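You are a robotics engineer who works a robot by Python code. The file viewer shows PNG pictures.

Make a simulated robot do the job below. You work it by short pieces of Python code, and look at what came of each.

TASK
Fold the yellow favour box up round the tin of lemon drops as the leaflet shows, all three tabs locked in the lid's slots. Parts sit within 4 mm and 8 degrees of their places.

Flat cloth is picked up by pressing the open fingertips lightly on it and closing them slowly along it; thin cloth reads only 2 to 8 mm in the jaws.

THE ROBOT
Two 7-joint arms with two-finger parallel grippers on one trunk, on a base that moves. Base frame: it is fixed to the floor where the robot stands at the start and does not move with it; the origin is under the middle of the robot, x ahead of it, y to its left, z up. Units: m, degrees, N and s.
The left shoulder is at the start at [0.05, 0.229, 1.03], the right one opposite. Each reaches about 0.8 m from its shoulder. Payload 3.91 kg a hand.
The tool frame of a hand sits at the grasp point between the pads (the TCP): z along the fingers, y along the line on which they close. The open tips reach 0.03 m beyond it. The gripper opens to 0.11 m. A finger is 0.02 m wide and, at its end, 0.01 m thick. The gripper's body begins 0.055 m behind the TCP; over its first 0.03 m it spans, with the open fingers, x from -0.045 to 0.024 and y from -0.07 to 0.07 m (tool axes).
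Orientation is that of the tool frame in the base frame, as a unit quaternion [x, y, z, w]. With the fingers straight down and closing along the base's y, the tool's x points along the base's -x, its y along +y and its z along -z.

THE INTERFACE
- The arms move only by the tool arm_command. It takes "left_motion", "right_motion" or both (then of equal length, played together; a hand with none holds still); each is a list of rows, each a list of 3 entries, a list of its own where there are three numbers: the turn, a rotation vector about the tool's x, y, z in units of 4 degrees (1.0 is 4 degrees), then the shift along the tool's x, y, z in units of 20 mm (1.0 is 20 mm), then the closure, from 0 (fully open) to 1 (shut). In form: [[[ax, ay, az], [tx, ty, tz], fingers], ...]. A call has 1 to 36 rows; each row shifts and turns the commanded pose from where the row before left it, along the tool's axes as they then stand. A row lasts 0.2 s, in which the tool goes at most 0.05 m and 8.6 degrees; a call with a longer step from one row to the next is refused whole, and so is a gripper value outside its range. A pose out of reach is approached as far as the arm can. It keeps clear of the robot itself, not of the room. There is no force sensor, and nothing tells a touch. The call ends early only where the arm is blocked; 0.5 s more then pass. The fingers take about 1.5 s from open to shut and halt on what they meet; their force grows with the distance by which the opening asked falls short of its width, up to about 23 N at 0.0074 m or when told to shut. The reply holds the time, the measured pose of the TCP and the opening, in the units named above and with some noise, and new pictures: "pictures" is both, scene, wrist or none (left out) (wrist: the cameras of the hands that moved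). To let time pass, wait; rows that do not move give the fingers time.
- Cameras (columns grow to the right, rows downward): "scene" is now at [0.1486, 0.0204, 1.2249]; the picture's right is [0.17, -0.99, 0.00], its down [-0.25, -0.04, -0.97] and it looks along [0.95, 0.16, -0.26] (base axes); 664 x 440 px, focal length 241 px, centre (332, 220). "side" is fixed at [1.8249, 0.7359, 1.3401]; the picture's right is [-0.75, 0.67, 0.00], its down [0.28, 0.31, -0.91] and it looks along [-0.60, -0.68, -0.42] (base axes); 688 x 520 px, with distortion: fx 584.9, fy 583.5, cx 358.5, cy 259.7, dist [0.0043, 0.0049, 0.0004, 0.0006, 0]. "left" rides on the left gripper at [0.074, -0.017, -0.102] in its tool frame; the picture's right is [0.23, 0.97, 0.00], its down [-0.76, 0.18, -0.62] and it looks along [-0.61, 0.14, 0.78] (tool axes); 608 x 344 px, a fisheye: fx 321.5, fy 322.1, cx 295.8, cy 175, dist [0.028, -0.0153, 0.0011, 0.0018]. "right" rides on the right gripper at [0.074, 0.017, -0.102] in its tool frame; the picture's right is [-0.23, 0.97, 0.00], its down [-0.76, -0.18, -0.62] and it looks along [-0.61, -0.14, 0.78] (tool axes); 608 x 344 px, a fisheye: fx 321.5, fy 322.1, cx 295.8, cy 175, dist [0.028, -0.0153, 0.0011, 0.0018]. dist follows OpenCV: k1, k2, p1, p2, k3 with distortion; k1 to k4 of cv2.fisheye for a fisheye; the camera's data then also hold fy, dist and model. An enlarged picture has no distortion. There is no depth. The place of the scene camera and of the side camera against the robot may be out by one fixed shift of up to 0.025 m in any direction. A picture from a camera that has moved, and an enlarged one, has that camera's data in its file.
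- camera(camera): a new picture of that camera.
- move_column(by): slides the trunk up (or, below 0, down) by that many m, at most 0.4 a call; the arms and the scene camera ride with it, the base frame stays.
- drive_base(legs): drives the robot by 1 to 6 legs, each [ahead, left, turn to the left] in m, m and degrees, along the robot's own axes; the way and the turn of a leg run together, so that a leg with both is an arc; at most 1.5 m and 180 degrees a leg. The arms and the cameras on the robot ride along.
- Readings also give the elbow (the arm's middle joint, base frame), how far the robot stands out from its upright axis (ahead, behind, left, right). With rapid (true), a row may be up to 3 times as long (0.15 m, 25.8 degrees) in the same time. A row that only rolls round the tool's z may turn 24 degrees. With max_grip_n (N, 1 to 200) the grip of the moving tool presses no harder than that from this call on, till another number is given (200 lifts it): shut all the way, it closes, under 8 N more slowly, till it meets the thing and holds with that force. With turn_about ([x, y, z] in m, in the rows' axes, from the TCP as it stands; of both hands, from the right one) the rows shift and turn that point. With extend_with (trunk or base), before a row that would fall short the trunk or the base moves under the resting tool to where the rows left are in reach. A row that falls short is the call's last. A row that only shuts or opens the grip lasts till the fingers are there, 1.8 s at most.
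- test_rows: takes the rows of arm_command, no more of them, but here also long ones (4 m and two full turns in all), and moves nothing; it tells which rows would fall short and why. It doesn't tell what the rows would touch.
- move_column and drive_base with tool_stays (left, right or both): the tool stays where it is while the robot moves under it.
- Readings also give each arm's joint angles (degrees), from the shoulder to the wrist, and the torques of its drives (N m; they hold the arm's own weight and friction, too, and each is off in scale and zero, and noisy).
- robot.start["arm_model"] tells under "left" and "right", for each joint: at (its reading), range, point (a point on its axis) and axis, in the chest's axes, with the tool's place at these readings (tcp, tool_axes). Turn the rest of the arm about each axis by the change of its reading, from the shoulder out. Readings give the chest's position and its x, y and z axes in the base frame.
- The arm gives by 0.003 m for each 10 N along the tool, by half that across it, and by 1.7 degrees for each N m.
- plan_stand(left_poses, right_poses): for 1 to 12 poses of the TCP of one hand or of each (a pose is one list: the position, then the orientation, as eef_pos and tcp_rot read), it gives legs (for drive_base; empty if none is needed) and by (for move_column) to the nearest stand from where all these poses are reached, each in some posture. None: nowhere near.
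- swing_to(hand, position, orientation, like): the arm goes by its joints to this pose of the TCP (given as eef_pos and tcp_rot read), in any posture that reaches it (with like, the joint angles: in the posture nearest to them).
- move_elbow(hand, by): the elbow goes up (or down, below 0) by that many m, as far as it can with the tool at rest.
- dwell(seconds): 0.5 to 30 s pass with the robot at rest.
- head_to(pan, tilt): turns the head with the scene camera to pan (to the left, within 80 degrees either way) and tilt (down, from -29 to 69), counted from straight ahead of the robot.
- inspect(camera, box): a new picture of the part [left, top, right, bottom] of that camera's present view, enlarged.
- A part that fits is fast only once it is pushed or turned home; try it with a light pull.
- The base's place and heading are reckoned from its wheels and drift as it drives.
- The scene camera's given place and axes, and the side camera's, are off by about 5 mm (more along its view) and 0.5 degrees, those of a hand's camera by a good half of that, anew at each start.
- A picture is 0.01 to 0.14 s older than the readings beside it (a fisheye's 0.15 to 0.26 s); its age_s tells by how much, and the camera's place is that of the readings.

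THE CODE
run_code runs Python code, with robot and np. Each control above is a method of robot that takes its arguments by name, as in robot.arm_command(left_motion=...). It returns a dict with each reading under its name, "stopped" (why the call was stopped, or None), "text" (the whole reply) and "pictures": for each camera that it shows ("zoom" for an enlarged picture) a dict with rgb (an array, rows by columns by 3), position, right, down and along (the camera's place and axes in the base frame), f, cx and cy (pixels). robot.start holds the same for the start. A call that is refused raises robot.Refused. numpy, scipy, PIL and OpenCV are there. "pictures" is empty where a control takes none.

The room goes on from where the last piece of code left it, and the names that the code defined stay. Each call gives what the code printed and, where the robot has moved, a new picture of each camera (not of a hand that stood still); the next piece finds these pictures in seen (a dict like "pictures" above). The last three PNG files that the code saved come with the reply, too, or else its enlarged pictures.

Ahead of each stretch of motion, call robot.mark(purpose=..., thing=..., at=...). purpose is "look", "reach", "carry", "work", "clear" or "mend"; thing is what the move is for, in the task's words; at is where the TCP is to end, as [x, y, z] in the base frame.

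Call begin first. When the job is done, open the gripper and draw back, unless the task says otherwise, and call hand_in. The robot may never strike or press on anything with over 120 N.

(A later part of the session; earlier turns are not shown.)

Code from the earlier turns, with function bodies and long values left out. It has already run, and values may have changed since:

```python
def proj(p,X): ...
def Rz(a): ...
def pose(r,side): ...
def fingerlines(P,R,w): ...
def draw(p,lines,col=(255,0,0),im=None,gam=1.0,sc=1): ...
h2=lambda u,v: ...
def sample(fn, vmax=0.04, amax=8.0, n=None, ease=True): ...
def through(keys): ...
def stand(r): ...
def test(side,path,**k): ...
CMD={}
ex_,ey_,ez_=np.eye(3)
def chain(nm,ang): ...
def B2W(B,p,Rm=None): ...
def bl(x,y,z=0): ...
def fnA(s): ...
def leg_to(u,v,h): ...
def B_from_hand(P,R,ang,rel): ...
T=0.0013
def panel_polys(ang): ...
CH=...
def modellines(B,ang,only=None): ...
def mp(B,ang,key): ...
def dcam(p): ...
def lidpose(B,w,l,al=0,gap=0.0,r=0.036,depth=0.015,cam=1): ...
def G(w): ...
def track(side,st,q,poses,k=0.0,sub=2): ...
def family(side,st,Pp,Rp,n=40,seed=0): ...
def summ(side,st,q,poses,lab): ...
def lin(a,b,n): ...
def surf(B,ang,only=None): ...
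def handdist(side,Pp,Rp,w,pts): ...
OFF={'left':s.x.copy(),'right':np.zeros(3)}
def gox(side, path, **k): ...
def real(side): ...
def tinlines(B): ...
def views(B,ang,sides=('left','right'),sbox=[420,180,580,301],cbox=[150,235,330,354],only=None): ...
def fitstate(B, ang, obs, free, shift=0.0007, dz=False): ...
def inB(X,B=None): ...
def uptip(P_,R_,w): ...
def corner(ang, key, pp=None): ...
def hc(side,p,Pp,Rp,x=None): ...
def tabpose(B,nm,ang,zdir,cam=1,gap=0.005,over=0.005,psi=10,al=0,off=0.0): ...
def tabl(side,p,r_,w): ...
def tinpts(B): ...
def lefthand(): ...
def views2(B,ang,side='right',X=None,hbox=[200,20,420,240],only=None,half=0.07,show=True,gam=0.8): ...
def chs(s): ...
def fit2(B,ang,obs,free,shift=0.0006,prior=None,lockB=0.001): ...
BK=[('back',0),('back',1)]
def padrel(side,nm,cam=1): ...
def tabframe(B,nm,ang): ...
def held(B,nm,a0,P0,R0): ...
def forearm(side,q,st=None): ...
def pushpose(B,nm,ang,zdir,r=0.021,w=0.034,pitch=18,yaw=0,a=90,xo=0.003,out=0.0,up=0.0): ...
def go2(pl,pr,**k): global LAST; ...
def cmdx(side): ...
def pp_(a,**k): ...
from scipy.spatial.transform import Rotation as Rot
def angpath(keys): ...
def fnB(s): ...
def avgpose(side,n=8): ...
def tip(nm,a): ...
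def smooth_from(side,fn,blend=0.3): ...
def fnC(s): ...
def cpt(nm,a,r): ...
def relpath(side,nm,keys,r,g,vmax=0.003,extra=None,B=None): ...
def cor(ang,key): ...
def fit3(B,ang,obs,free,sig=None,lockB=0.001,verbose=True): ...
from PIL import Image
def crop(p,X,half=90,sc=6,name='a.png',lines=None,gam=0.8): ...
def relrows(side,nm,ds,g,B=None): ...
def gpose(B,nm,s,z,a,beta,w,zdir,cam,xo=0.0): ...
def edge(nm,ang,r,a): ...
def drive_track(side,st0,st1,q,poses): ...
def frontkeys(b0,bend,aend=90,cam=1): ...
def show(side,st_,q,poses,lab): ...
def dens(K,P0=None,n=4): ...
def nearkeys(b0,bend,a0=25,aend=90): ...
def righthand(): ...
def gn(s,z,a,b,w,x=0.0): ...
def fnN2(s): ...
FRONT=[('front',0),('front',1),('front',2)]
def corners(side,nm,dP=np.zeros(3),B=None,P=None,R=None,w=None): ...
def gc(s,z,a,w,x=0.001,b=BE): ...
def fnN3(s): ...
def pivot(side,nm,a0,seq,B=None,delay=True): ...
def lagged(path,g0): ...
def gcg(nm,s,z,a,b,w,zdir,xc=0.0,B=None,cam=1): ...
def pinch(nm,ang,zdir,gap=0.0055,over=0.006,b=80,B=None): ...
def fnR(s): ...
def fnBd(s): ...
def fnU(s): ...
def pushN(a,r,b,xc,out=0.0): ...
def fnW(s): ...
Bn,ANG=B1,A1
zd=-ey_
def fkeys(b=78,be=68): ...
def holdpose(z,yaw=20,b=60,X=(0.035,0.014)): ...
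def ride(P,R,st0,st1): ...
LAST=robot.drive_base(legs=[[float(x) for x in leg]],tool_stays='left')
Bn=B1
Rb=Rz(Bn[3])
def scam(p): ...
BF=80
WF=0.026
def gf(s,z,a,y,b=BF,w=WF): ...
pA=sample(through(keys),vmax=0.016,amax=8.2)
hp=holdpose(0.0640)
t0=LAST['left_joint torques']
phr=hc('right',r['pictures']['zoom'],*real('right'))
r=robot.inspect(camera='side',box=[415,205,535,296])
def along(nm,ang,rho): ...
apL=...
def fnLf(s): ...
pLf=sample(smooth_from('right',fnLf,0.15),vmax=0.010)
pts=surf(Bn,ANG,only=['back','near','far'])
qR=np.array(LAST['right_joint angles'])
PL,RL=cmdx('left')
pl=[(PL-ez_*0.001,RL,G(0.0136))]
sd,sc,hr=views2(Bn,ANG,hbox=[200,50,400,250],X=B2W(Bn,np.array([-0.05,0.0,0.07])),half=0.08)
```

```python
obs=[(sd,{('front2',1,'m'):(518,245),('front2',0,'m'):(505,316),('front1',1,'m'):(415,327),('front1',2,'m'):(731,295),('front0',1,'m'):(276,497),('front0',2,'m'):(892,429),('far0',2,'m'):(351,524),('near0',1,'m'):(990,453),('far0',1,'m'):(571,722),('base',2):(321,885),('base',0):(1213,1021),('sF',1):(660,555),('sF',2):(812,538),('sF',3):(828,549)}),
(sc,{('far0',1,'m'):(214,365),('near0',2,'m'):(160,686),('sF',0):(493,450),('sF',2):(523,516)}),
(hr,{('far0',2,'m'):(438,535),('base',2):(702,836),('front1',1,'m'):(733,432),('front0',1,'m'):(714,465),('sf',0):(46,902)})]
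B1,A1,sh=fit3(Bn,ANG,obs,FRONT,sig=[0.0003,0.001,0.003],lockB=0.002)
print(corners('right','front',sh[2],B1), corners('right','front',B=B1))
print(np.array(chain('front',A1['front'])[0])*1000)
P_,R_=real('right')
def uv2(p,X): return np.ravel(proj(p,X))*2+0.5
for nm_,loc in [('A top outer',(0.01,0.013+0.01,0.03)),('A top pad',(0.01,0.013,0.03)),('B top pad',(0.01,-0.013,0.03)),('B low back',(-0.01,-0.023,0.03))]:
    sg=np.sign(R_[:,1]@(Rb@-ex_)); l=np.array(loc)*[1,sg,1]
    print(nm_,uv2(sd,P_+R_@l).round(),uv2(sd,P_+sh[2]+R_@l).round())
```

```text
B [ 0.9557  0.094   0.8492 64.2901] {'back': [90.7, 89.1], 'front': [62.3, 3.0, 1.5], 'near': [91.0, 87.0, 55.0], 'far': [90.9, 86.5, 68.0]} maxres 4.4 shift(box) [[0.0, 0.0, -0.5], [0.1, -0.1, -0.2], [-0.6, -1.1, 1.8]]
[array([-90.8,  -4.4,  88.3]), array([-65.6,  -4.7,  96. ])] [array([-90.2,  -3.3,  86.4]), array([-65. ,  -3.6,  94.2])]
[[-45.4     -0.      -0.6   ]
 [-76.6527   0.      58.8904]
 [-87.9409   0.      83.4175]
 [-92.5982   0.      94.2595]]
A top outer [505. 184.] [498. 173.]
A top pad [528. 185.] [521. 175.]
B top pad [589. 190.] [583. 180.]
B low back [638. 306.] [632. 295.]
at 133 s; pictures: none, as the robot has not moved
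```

```python
Bn,ANG=B1,A1; Rb=Rz(Bn[3])
OFF['right']=OFF['right']+sh[2]
dP=np.zeros(3)
a0=(61.6,4,7.4)
def pf(a): return pinch('front',a,zd,gap=0.0056,over=0.0048,b=BF)
Pp,Rp=pf(a0); P0,R0=real('right')
print(corners('right','front',P=Pp,R=Rp,w=T),corners('right','front'),np.degrees(Rot.from_matrix(Rp@R0.T).magnitude()))
pP=[]
for w_ in [0.0195,0.013,0.0065]:
    f=(0.026-w_)/0.0195*0.78
    pP.append((P0+(Pp-P0)*f,Rp,G(w_)))
pP=lagged(pP,G(WF)); pP[-1]=(Pp,Rp,G(0.0065)); pP.append((Pp,Rp,1.0))
apB=angpath([(0,*a0),(0.35,48,17,38),(1,25,20,110)])
pBd=sample(lambda s:(*pf(apB(s)),1.0),vmax=0.007,amax=8.0)
print(len(pP),len(pBd))
qR=np.array(LAST['right_joint angles'])
Q=show('right',stand(LAST),qR,[(p,r_) for p,r_,g in pP+pBd],'bend')
pts=surf(Bn,ANG,only=['back','near','far'])
print([tabl('right',p,r_,0.002) for p,r_,g in pBd],[min(handdist('right',p,r_,0.002,pts).values()) for p,r_,g in pBd])
A2=dict(ANG); A2['front']=[25,20,110]
print(handdist('right',*pBd[-1][:2],0.002,surf(Bn,A2,only=['front0','front1'])))
test('right',[(p-OFF['right'],r_,g) for p,r_,g in pP+pBd])
```

```text
[array([-90.8,  -4.8,  88.3]), array([-89.5,  -4.8,  88.6])] [array([-90.8,  -4.4,  88.3]), array([-65.6,  -4.7,  96. ])] 0.7328392346234629
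5 12
bend margin [57, 45, 5, 32, 150, 30, 62] min|j6| 71.0 maxstep 6.0 fore 136.0 end [113, 22, -142, 106, 14, -85, -110]
[86.4, 86.1, 84.8, 80.7, 75.5, 70.1, 64.5, 59.0, 53.6, 48.3, 43.1, 40.6] [34.5, 33.3, 27.1, 22.3, 20.0, 17.5, 14.6, 13.5, 13.7, 13.4, 13.2, 13.5]
{'body': 14.7, 'cam': 94.3, 'f+': 5.1, 'f-': 0.8}
every row is in reach
at 133 s; pictures: scene, side
```

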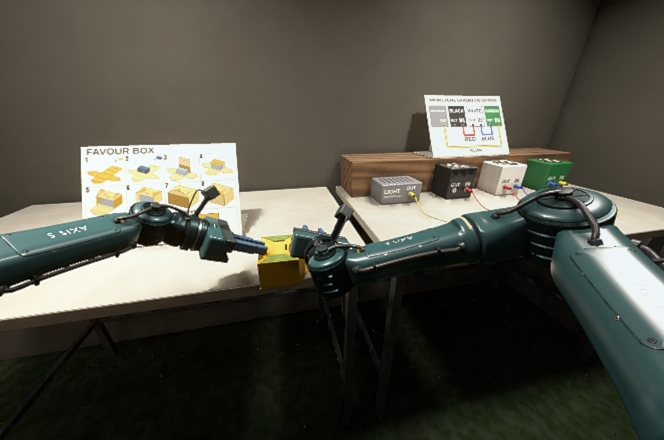

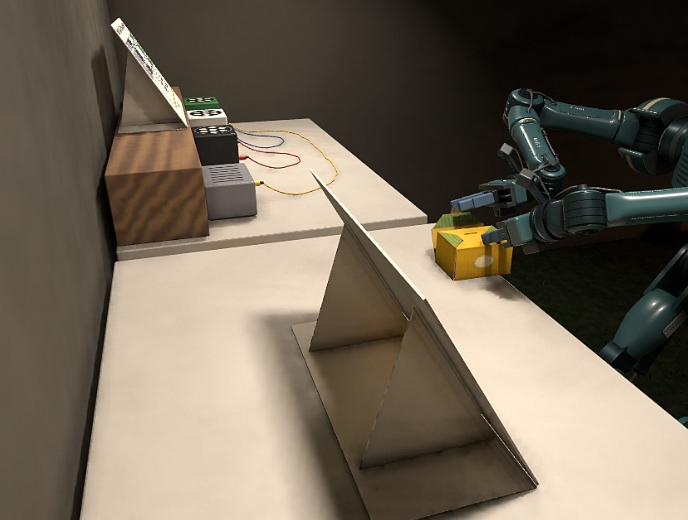

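```python
robot.mark(purpose='work',thing='front tab of the favour box',at=list(pBd[-1][0]))
gox('right',pP+pBd,max_grip_n=10)
ANG['front']=[25,20,110]
print(forearm('right',np.array(LAST['right_joint angles'])))
sd,sc,hr=views2(Bn,ANG,hbox=[200,50,400,250],X=B2W(Bn,np.array([-0.07,0.0,0.05])),half=0.08)
```

```text
right rows 17 stopped None t 137.6 P [0.8902 0.0062 0.9071] err mm [-1.2  0.8  0.9] deg [-0.1 -0.3  0. ] w 0.0007 q [101.0, 32.1, -125.3, 105.6, 4.3, -86.6, -124.7]
132.0
at 138 s; pictures: scene, right, side, a.png, b.png, c.png
```

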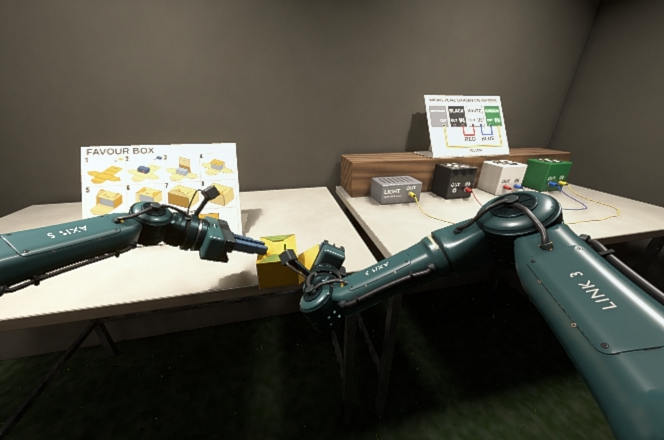

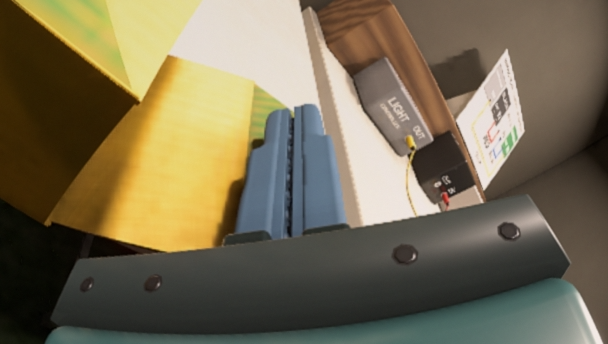

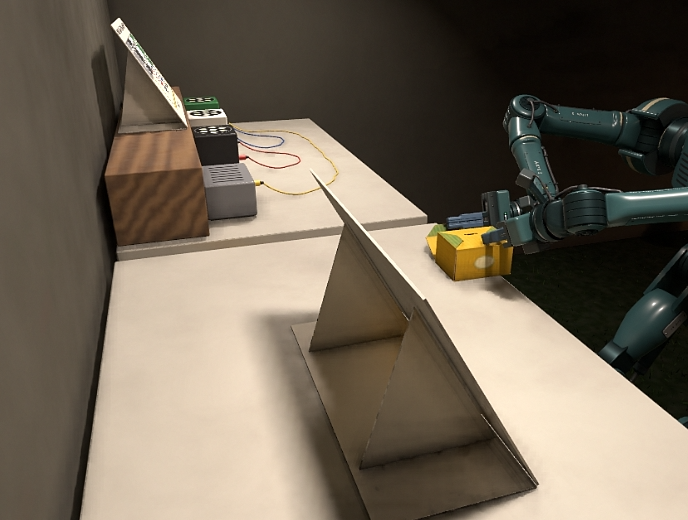

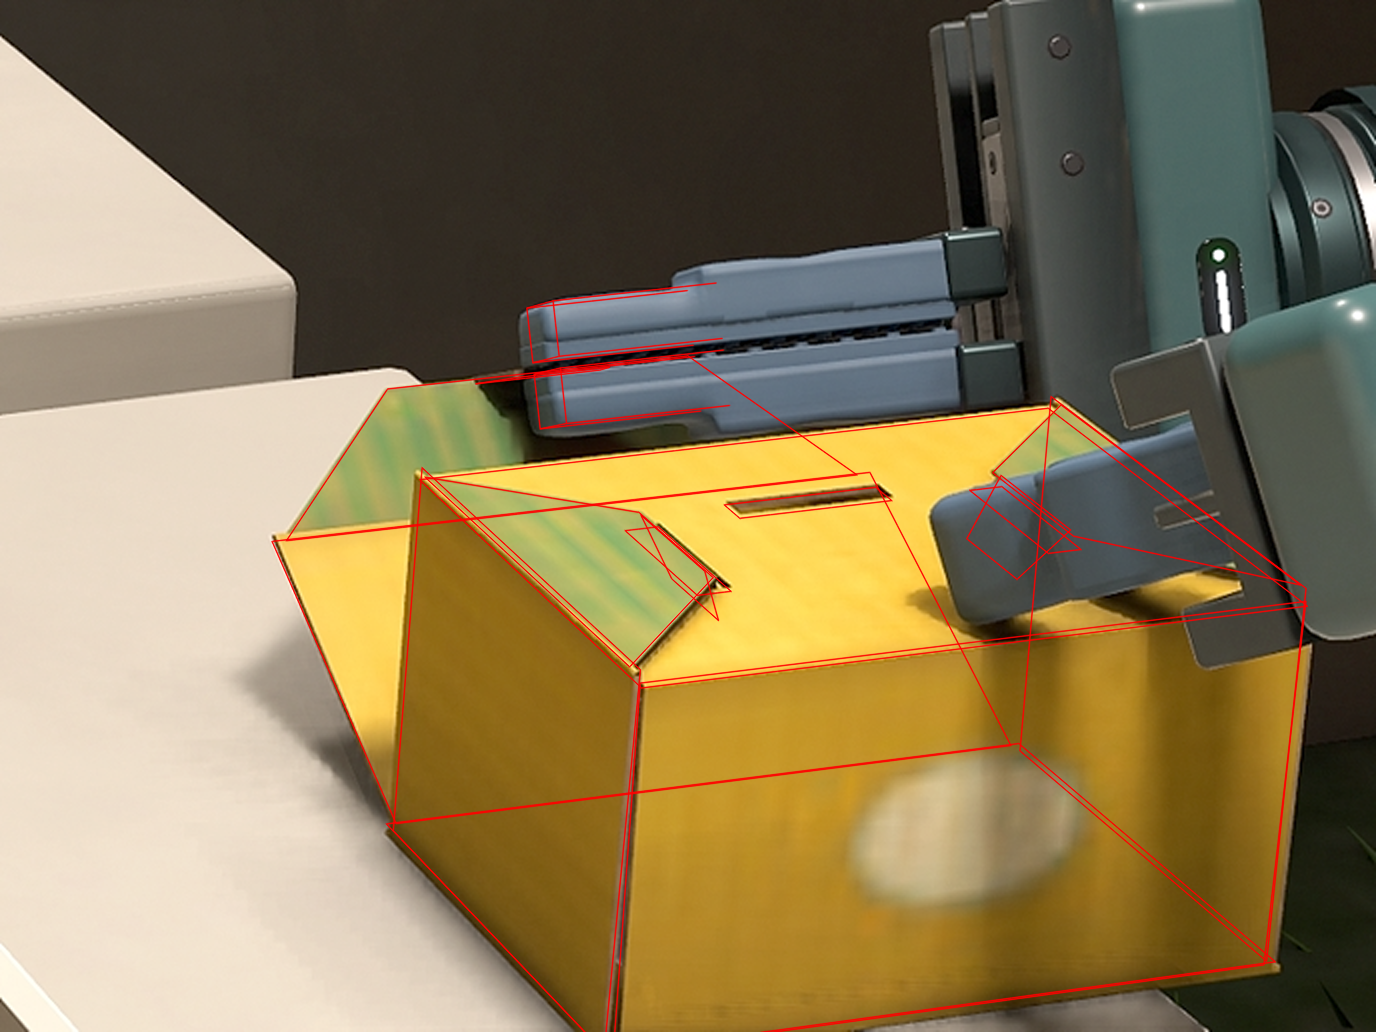

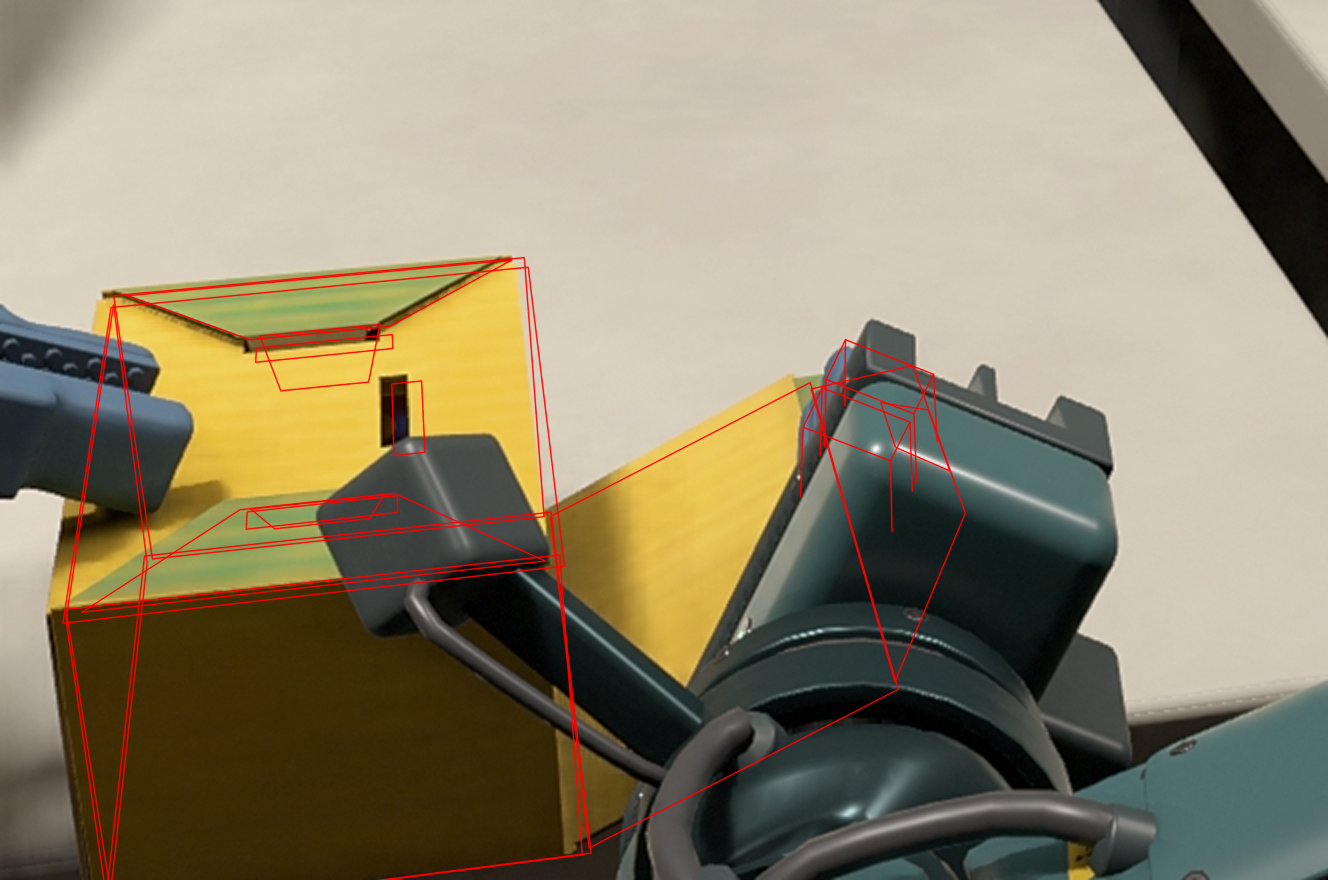

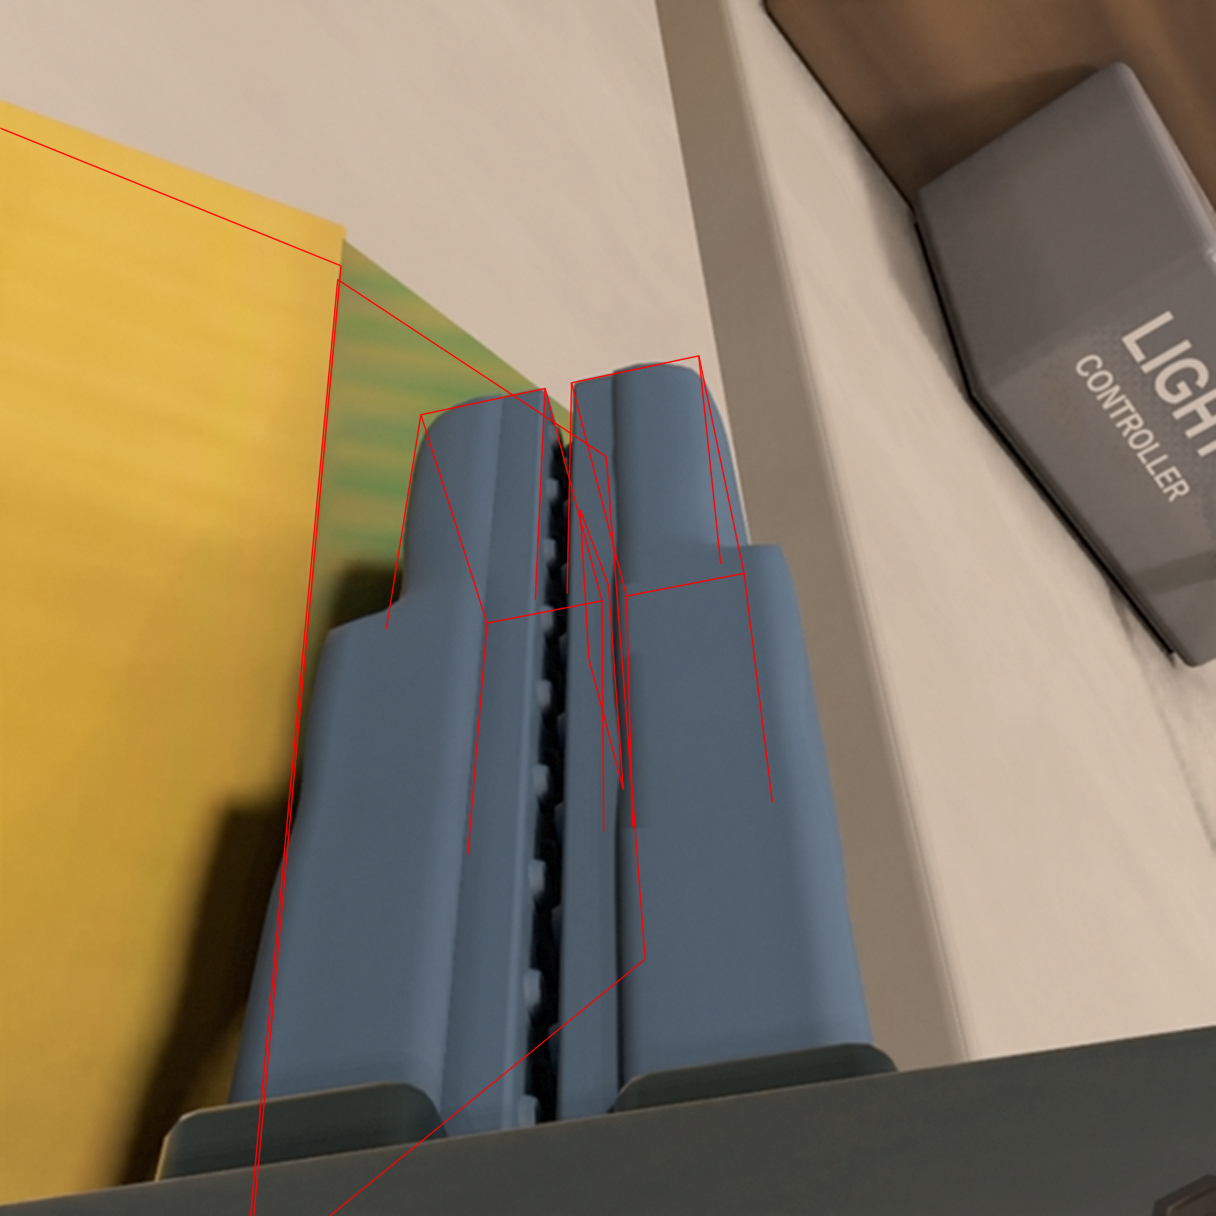

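```python
obs=[(sd,{('front0',1,'m'):(274,537),('front1',1,'m'):(390,389),('far0',2,'m'):(418,472),('near0',1,'m'):(1055,402),('far0',1,'m'):(636,673),('base',2):(388,831),('base',0):(1278,968),('sF',1):(727,503),('sF',2):(878,485),('sF',3):(892,496)}),
(sc,{('far0',1,'m'):(104,292),('far0',2,'m'):(511,257),('near0',2,'m'):(50,611),('sF',0):(380,377),('front0',1):(794,376)})]
B1,A1,sh=fit3(Bn,ANG,obs,FRONT[:2],sig=[0.0003,0.0007],lockB=0.004)
print(inB(B1[:3]),np.array(chain('front',A1['front'])[0])*1000,corners('right','front',B=B1))
```

```text
B [ 0.9575  0.0957  0.8492 64.1303] {'back': [90.7, 89.1], 'front': [27.1, 15.0, 110.0], 'near': [91.0, 87.0, 55.0], 'far': [90.9, 86.5, 68.0]} maxres 1.3 shift(box) [[0.0, 0.0, -0.1], [-0.2, -0.0, 0.2]]
[[ 2.3 -0.9  0. ]] [[ -45.4      -0.       -0.6   ]
 [-105.2239    0.       30.0096]
 [-125.2474    0.       48.1219]
 [-114.816     0.       53.6378]] [array([-122.5,   -2.9,   50.6]), array([-122.2,   -2.9,   50. ])]
at 138 s; pictures: none, as the robot has not moved
```

```python
Bn,ANG=B1,A1; Rb=Rz(Bn[3]); WP=0.025
apU=angpath([(0,27.1,15,113),(1,29,12,66)])
def pf(a): return pinch('front',a,zd,gap=0.0042,over=0.003,b=BF)
print(inB(pf((27.1,15,113))[0]),inB(real('right')[0]))
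pU=sample(smooth_from('right',lambda s:(*pf(apU(s)),1.0),blend=1.0),vmax=0.006,amax=8.3,ease=False)
def pushF(w_,f_,r,a,b,y,out=0.0):
    pts,ds=chain('front',(w_,f_,58)); o=CH['front'][0]; th=w_+f_
    if th<a:
        ar=np.radians(a); up=np.cos(ar)*o+np.sin(ar)*ez_; yA=np.sin(ar)*o-np.cos(ar)*ez_
        c=pts[2]+yA*T/2-up*(0.027-r)
    else: c=cpt('front',(w_,f_,58),r)
    return gf(c@o+out,c[2],a,y,b=b,w=WP)
k0=pU[-1][:2]; k1=pushF(28,3,0.017,83,79,-0.002,out=0.004)
mid=lin(k0,k1,2)[0]; mid=(mid[0]+ez_*0.002+Rb@-ex_*0.003,mid[1])
pV=sample(through([(0,*k0,G(0.01)),(0.5,*mid,G(WP)),(1,*k1,G(WP))]),vmax=0.005,amax=8.3,ease=False)
pV=[(p,r_,G(w_)) for (p,r_,g),w_ in zip(pV,[0.014,WP]+[WP]*20)]
for rs in [(28,3,58),(31,5,52),(25,2,64)]:
    A2=dict(ANG); A2['front']=list(rs); pts=surf(Bn,A2,only=['front'])
    print([ (handdist('right',p,r_,0.11*(1-g),pts)['f+'],handdist('right',p,r_,0.11*(1-g),pts)['f-']) for p,r_,g in pV])
apW=angpath([(0,28,3,0.017,83,79,-0.002,0.004),(0.07,29,4,0.017,83,79,-0.002,0),(0.4,58,7,0.017,88,75,-0.001,0),(0.75,88,12,0.017,90,70,0,0),(0.87,90.2,37,0.0165,90,69,0,0),(1,90.2,62,0.016,90,68,0,0)])
def fnW(s):
    v=apW(s); return (*pushF(*v),G(WP))
pW=sample(fnW,vmax=0.010)
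print(len(pU),len(pV),len(pW))
pts=surf(Bn,ANG,only=['back','near','far']); lh=lefthand()
for p,r_,g in pW: print(corners('right','front',P=p,R=r_,w=WP),min(handdist('right',p,r_,WP,pts).values()),handdist('right',p,r_,WP,lh))
qR=np.array(LAST['right_joint angles'])
Q=show('right',stand(LAST),qR,[(p,r_) for p,r_,g in pU+pV+pW],'push')
test('right',[(p-OFF['right'],r_,g) for p,r_,g in pU+pV+pW])
```

```text
[[-107.8   24.8   56.2]] [[-108.8   25.    56.5]]
[(3.1, 8.0), (8.0, 7.8), (6.6, 6.0), (5.0, 4.6)]
[(5.0, 2.7), (10.6, 3.2), (9.9, 1.9), (8.7, 1.2)]
[(1.9, 11.8), (6.2, 12.2), (3.9, 10.1), (1.9, 8.4)]
6 4 14
[array([-126.8,   -2. ,   36.2]), array([-102. ,   -2. ,   39.2])] 21.6 {'body': 82.8, 'cam': 168.8, 'f+': 148.3, 'f-': 106.3}
[array([-121.7,   -1.9,   43.9]), array([-96.9,  -1.9,  46.6])] 22.1 {'body': 78.5, 'cam': 166.0, 'f+': 142.0, 'f-': 100.0}
[array([-116.1,   -1.7,   51.2]), array([-91.2,  -1.7,  53.4])] 23.4 {'body': 74.2, 'cam': 163.0, 'f+': 135.4, 'f-': 93.4}
[array([-109.9,   -1.5,   57.9]), array([-85. ,  -1.5,  59.6])] 23.9 {'body': 70.0, 'cam': 159.8, 'f+': 128.3, 'f-': 86.3}
[array([-103. ,   -1.3,   63.9]), array([-78. ,  -1.3,  65.2])] 17.8 {'body': 66.1, 'cam': 156.6, 'f+': 120.8, 'f-': 78.8}
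[array([-95.5,  -1.1,  69.1]), array([-70.6,  -1.1,  70.1])] 14.1 {'body': 62.7, 'cam': 151.7, 'f+': 113.0, 'f-': 71.0}
[array([-87.5,  -0.9,  73.6]), array([-62.5,  -0.9,  74.4])] 12.4 {'body': 60.1, 'cam': 144.6, 'f+': 104.8, 'f-': 62.8}
[array([-79.1,  -0.7,  77.3]), array([-54.1,  -0.7,  77.9])] 13.3 {'body': 57.2, 'cam': 137.3, 'f+': 96.3, 'f-': 54.4}
[array([-70.3,  -0.5,  80.2]), array([-45.3,  -0.5,  80.5])] 15.8 {'body': 50.5, 'cam': 129.9, 'f+': 87.6, 'f-': 45.8}
[array([-61.2,  -0.3,  82.1]), array([-36.2,  -0.3,  82.3])] 17.6 {'body': 41.0, 'cam': 122.5, 'f+': 78.7, 'f-': 37.2}
[array([-51.9,  -0.1,  83.2]), array([-26.9,  -0.1,  83.3])] 18.6 {'body': 31.5, 'cam': 115.0, 'f+': 69.6, 'f-': 28.6}
[array([-42.6,   0. ,  83. ]), array([-17.6,   0. ,  83. ])] 18.2 {'body': 22.0, 'cam': 107.9, 'f+': 60.4, 'f-': 20.1}
[array([-34.1,  -0. ,  78.7]), array([-9.1, -0. , 78.7])] 13.9 {'body': 13.5, 'cam': 99.5, 'f+': 51.5, 'f-': 11.0}
[array([-31.3,   0. ,  74.6]), array([-6.3,  0. , 74.6])] 9.8 {'body': 10.7, 'cam': 95.7, 'f+': 48.4, 'f-': 6.9}
push margin [70, 52, 24, 32, 140, 29, 53] min|j6| 72.0 maxstep 6.0 fore 140.0 end [95, 29, -99, 101, 24, -79, -86]
every row is in reach
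at 138 s; pictures: scene, side
```

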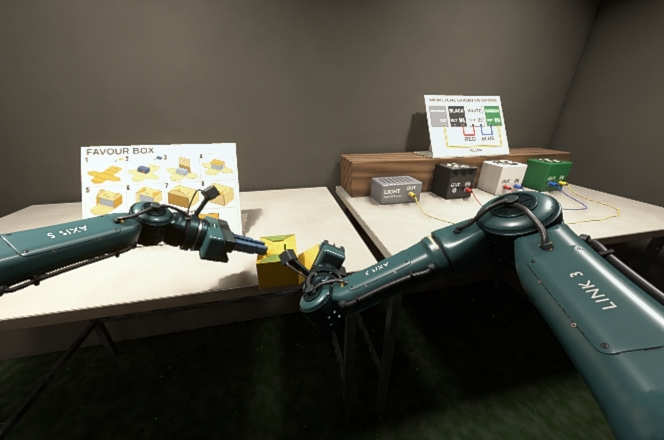

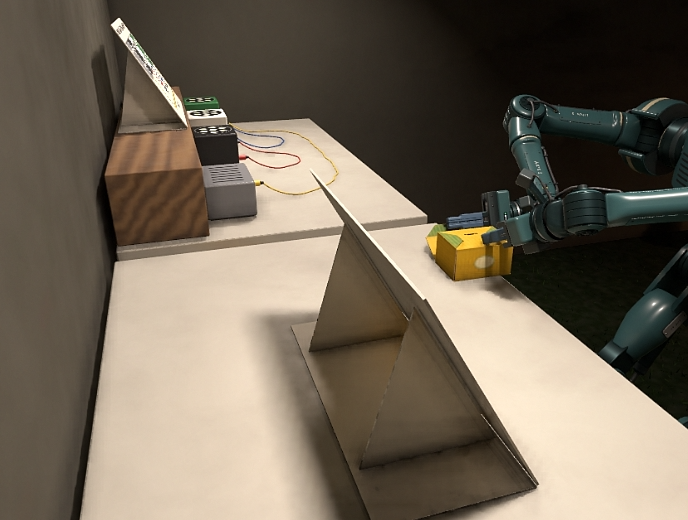

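```python
WP=0.024
k1=pushF(28,3,0.017,82,79,-0.002,out=0.004)
pV=sample(through([(0,*k0,G(0.01)),(0.5,*mid,G(WP)),(1,*k1,G(WP))]),vmax=0.005,amax=8.3,ease=False)
pV=[(p,r_,G(w_)) for (p,r_,g),w_ in zip(pV,[0.014,WP]+[WP]*20)]
apW=angpath([(0,28,3,0.017,82,79,-0.002,0.004),(0.07,29,4,0.017,82,79,-0.002,0),(0.4,58,7,0.017,88,75,-0.001,0),(0.75,88,12,0.017,90,70,0,0),(0.87,90.2,36,0.0165,90,69,0,0),(1,90.2,60,0.016,90,68,0,0)])
pW=sample(fnW,vmax=0.009)
PL,RL=cmdx('left'); pl=[(PL-ez_*0.0007,RL,G(0.0136))]
CMD['right']=pose(LAST,'right')
robot.mark(purpose='work',thing='front wall and flap of the favour box',at=list(pW[-1][0]))
go2(pl,pU+pV+pW,max_grip_n=15); print(LAST['left_joint torques'])
ANG['front']=[90.2,60,58]
sd,sc,hr=views2(Bn,ANG,hbox=[230,80,400,250],X=B2W(Bn,np.array([-0.015,0.0,0.065])),half=0.06)
r=robot.inspect(camera='left',box=[240,0,380,140]); hl=hc('left',r['pictures']['zoom'],*real('left'))
Image.fromarray(draw(hl,modellines(Bn,ANG),gam=0.7,sc=2)).save('b.png')
```

```text
stopped None
left [0.9602 0.1494 0.9384] err mm [-0.3 -0.5  2.1] w 0.0132 [99.4, 13.1, -111.9, 53.7, -13.3, 44.3, -72.8]
right [0.93   0.0855 0.9461] err mm [ 0.  -0.5 -0.1] w 0.0243 [94.0, 29.0, -98.4, 100.3, 23.6, -78.4, -87.3]
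[12.86, -0.77, 2.65, -1.42, -0.16, -0.04, -0.14]
at 143 s; pictures: scene, right, side, a.png, c.png, b.png
```

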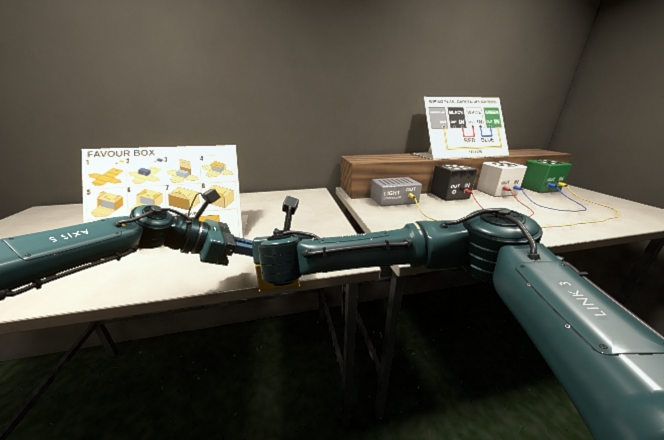

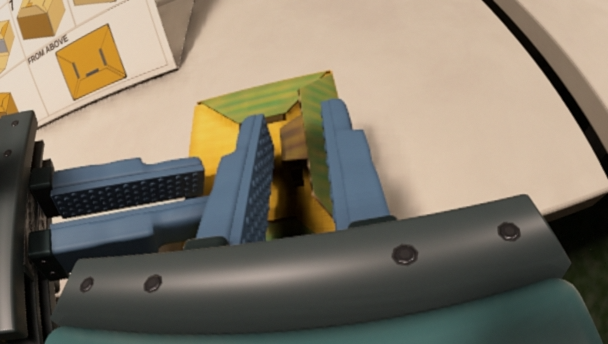

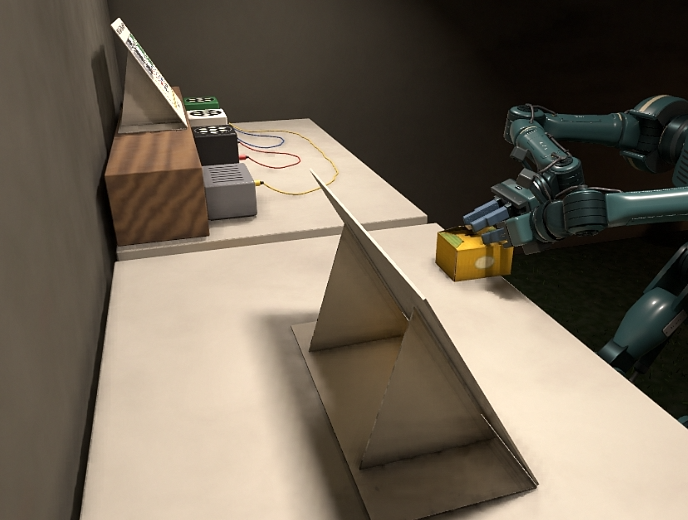

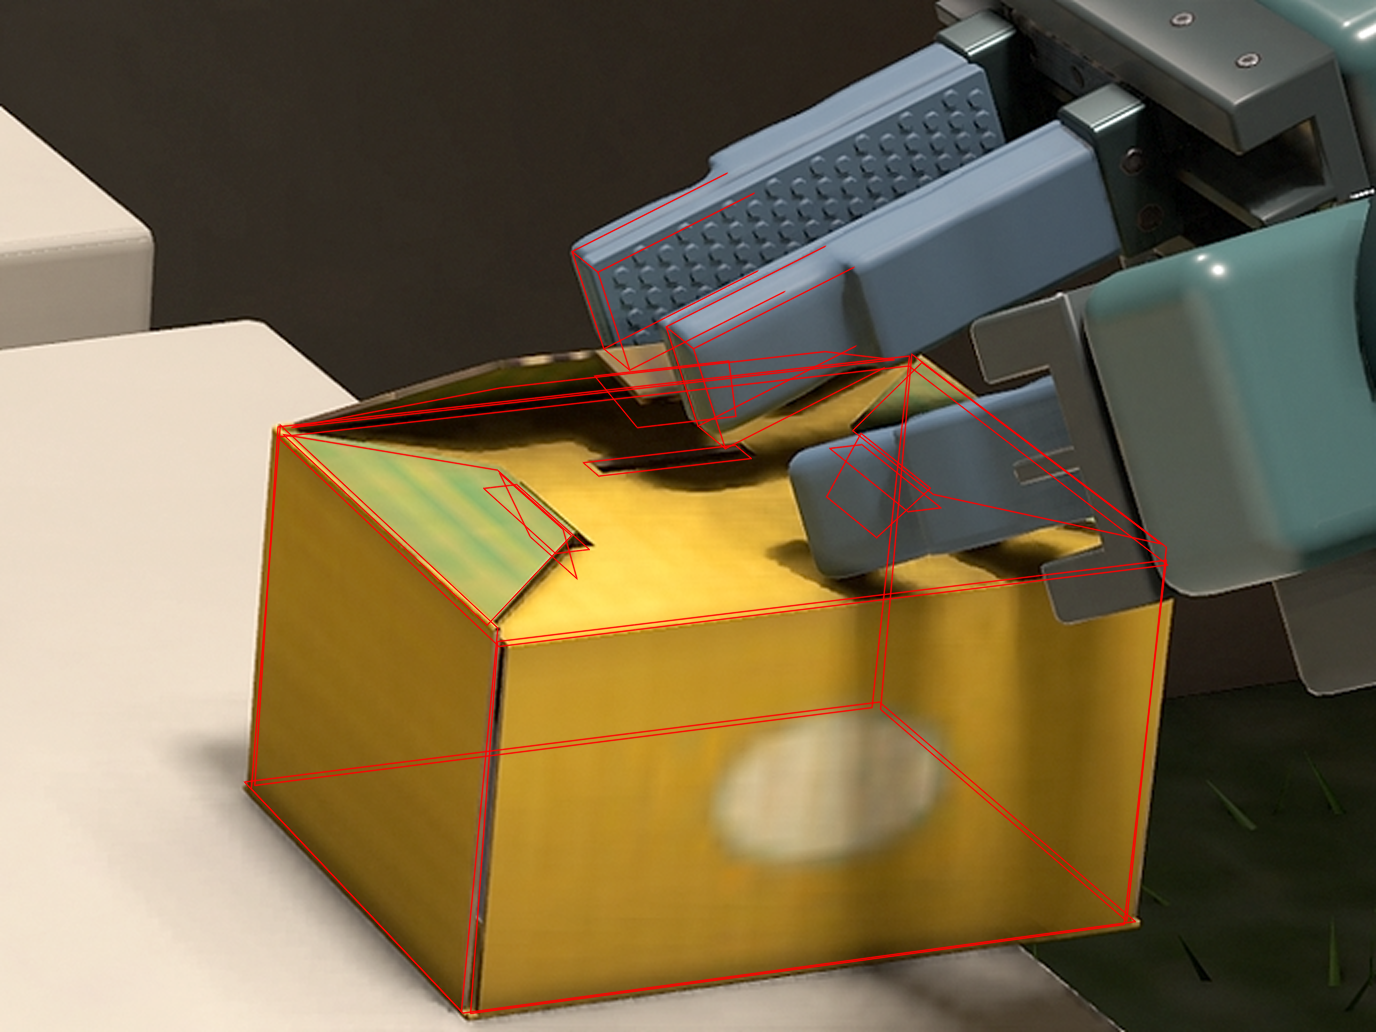

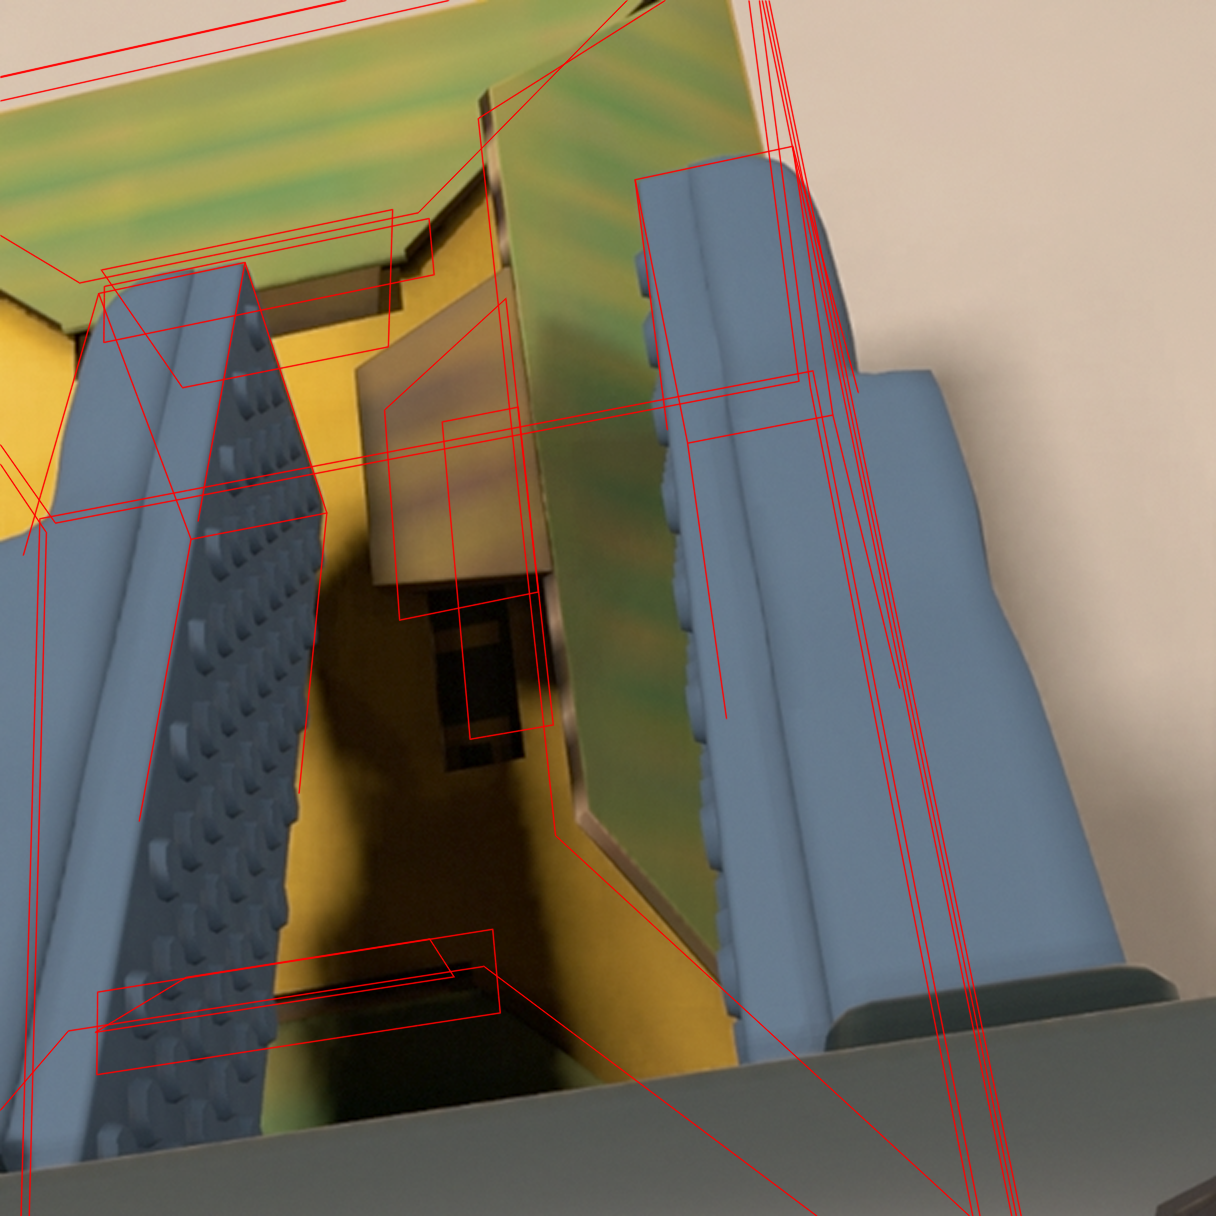

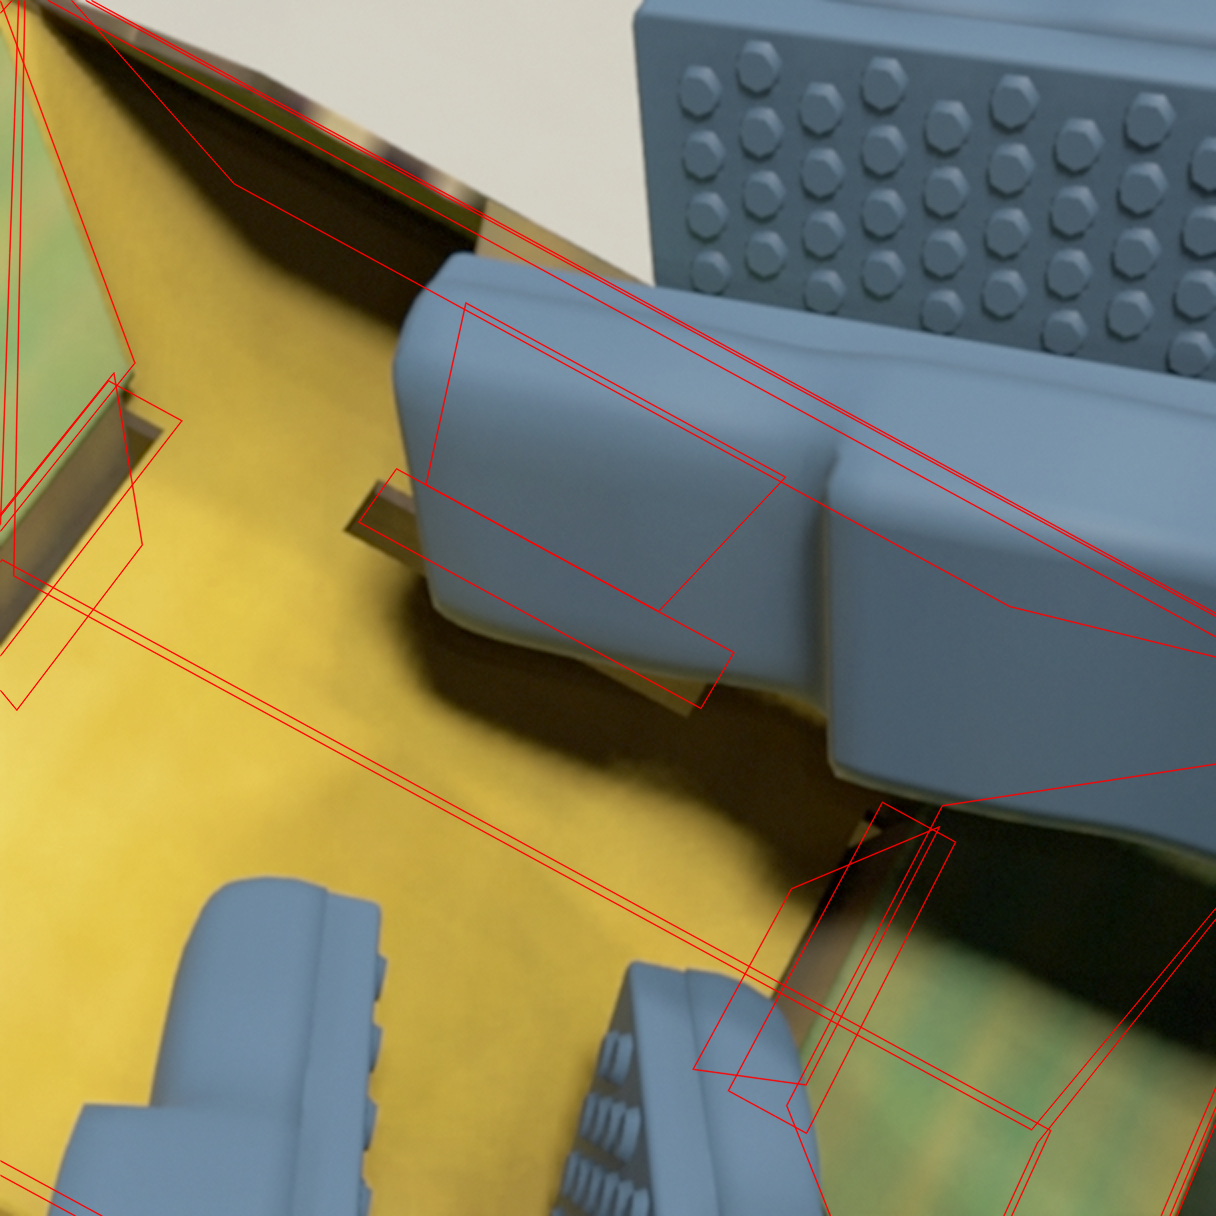

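```python
obs=[(sd,{('front2',1,'o'):(637,399),('front2',0,'o'):(598,349),('front1',1,'m'):(505,363),('far0',2,'m'):(274,430),('near0',1,'m'):(918,357),('far0',1,'m'):(496,628),('base',1):(468,1018),('base',2):(245,788),('base',0):(1139,924),('sF',0):(598,472),('back1',3,'o'):(504,645)}),
(hr,{('front1',1,'o'):(490,90),('front1',2,'o'):(587,811),('front2',1,'o'):(356,369),('front2',2,'o'):(373,585),('front2',0,'o'):(510,267),('front2',3,'o'):(551,571),('sF',3):(445,772),('sF',2):(525,757),('sf',1):(403,309)}),
(hl,{('sF',0):(344,529),('sF',1):(378,480),('sF',3):(690,717),('sf',1):(163,430),('front2',0,'o'):(487,202),('front1',1,'o'):(255,72)})]
B1,A1,sh=fit3(Bn,ANG,obs,FRONT+BK,sig=[0.0003,0.003,0.003],lockB=0.003)
print(inB(B1[:3]),corners('right','front',sh[1],B1), corners('right','front',B=B1))
print(np.array(chain('front',A1['front'])[0])*1000)
print(cor(A1,('sF',0)),cor(A1,('sF',2)))
```

```text
B [ 0.9582  0.0968  0.8492 64.6209] {'back': [89.5, 92.5], 'front': [90.2, 50.7, 54.2], 'near': [91.0, 87.0, 55.0], 'far': [90.9, 86.5, 68.0]} maxres 7.6 shift(box) [[-0.0, 0.0, -0.0], [0.1, -1.3, 1.0], [0.1, -0.2, -2.5]]
[[ 1.3 -0.2  0. ]] [array([-33.3,  -1.2,  76. ]), array([-9. , -1.3, 75.9])] [array([-33.5,   0.2,  75. ]), array([-9.2,  0.1, 75. ])]
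[[-45.4     -0.      -0.6   ]
 [-45.2046   0.      66.5997]
 [-24.2568   0.      83.6347]
 [-12.8653   0.      80.5565]]
[-0.0128 -0.014   0.0638] [-0.0188  0.014   0.0636]
at 143 s; pictures: none, as the robot has not moved
```

```python
def resid(B,A,obs,sh):
    for (p,ob),s_ in zip(obs,sh):
        print({k[0]+str(k[1]):(np.ravel(proj(p,B2W(B,cor(A,k))-s_))-np.array(h2(*uv_))).round(1).tolist() for k,uv_ in ob.items()})
resid(B1,A1,obs,sh)
B2,A2,sh2=fit3(Bn,ANG,obs,FRONT,sig=[0.0003,0.003,0.003],lockB=0.003)
resid(B2,A2,obs,sh2)
print(corners('right','front',sh2[1],B2)); print(np.array(chain('front',A2['front'])[0])*1000); print(cor(A2,('sF',0)),cor(A2,('sF',2)))
Xs=B2W(Bn,np.array([-0.018,-0.02,0.07])); crop(sd,Xs,half=130,sc=5,name='a.png',gam=0.55)
```

```text
{'front21': [1.3, -5.9], 'front20': [-2.7, -0.8], 'front11': [-4.7, -0.7], 'far02': [1.6, -0.4], 'near01': [-2.1, -0.9], 'far01': [1.7, 2.2], 'base1': [-0.0, -0.3], 'base2': [-0.0, -0.9], 'base0': [-0.3, -0.5], 'sF0': [2.7, 7.6], 'back13': [2.3, 0.6]}
{'front11': [1.6, -1.7], 'front12': [-1.1, 2.8], 'front21': [2.3, -0.1], 'front22': [2.1, -0.2], 'front20': [-1.5, 2.1], 'front23': [-3.7, -0.5], 'sF3': [-1.0, -1.3], 'sF2': [0.4, -0.5], 'sf1': [1.6, -1.6]}
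{'sF0': [-0.9, 0.5], 'sF1': [0.8, -1.1], 'sF3': [0.4, -0.2], 'sf1': [-0.6, -0.8], 'front20': [0.6, 1.1], 'front11': [-0.3, 0.4]}
B [ 0.9587  0.0975  0.8492 64.6184] {'back': [90.7, 89.1], 'front': [90.4, 45.4, 60.0], 'near': [91.0, 87.0, 55.0], 'far': [90.9, 86.5, 68.0]} maxres 9.6 shift(box) [[0.0, 0.0, 0.5], [-0.3, -1.7, 2.5], [-1.4, -0.6, -1.4]]
{'front21': [0.5, -9.6], 'front20': [-3.4, -4.8], 'front11': [-5.3, -4.7], 'far02': [2.2, 1.9], 'near01': [-1.4, 1.3], 'far01': [2.4, 4.7], 'base1': [0.6, 2.3], 'base2': [0.5, 1.4], 'base0': [0.5, 1.9], 'sF0': [2.0, 2.3], 'back13': [1.1, 1.4]}
{'front11': [1.8, -1.6], 'front12': [-0.7, 3.8], 'front21': [2.5, 0.7], 'front22': [2.3, 0.8], 'front20': [-1.7, 2.3], 'front23': [-3.8, 0.0], 'sF3': [-1.2, -2.2], 'sF2': [0.1, -2.0], 'sf1': [1.3, -3.3]}
{'sF0': [-0.8, 0.1], 'sF1': [1.2, -2.9], 'sF3': [1.9, 0.2], 'sf1': [-1.3, -1.7], 'front20': [0.3, 2.6], 'front11': [-1.2, 1.4]}
[array([-34.6,  -1.4,  77.5]), array([-10.3,  -1.5,  77.5])]
[[-45.4     -0.      -0.6   ]
 [-44.9144   0.      66.5982]
 [-25.547    0.      85.4106]
 [-14.1939   0.      82.1942]]
[-0.0142 -0.014   0.066 ] [-0.0202  0.014   0.066 ]
origin 148 90
at 143 s; pictures: a.png
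```

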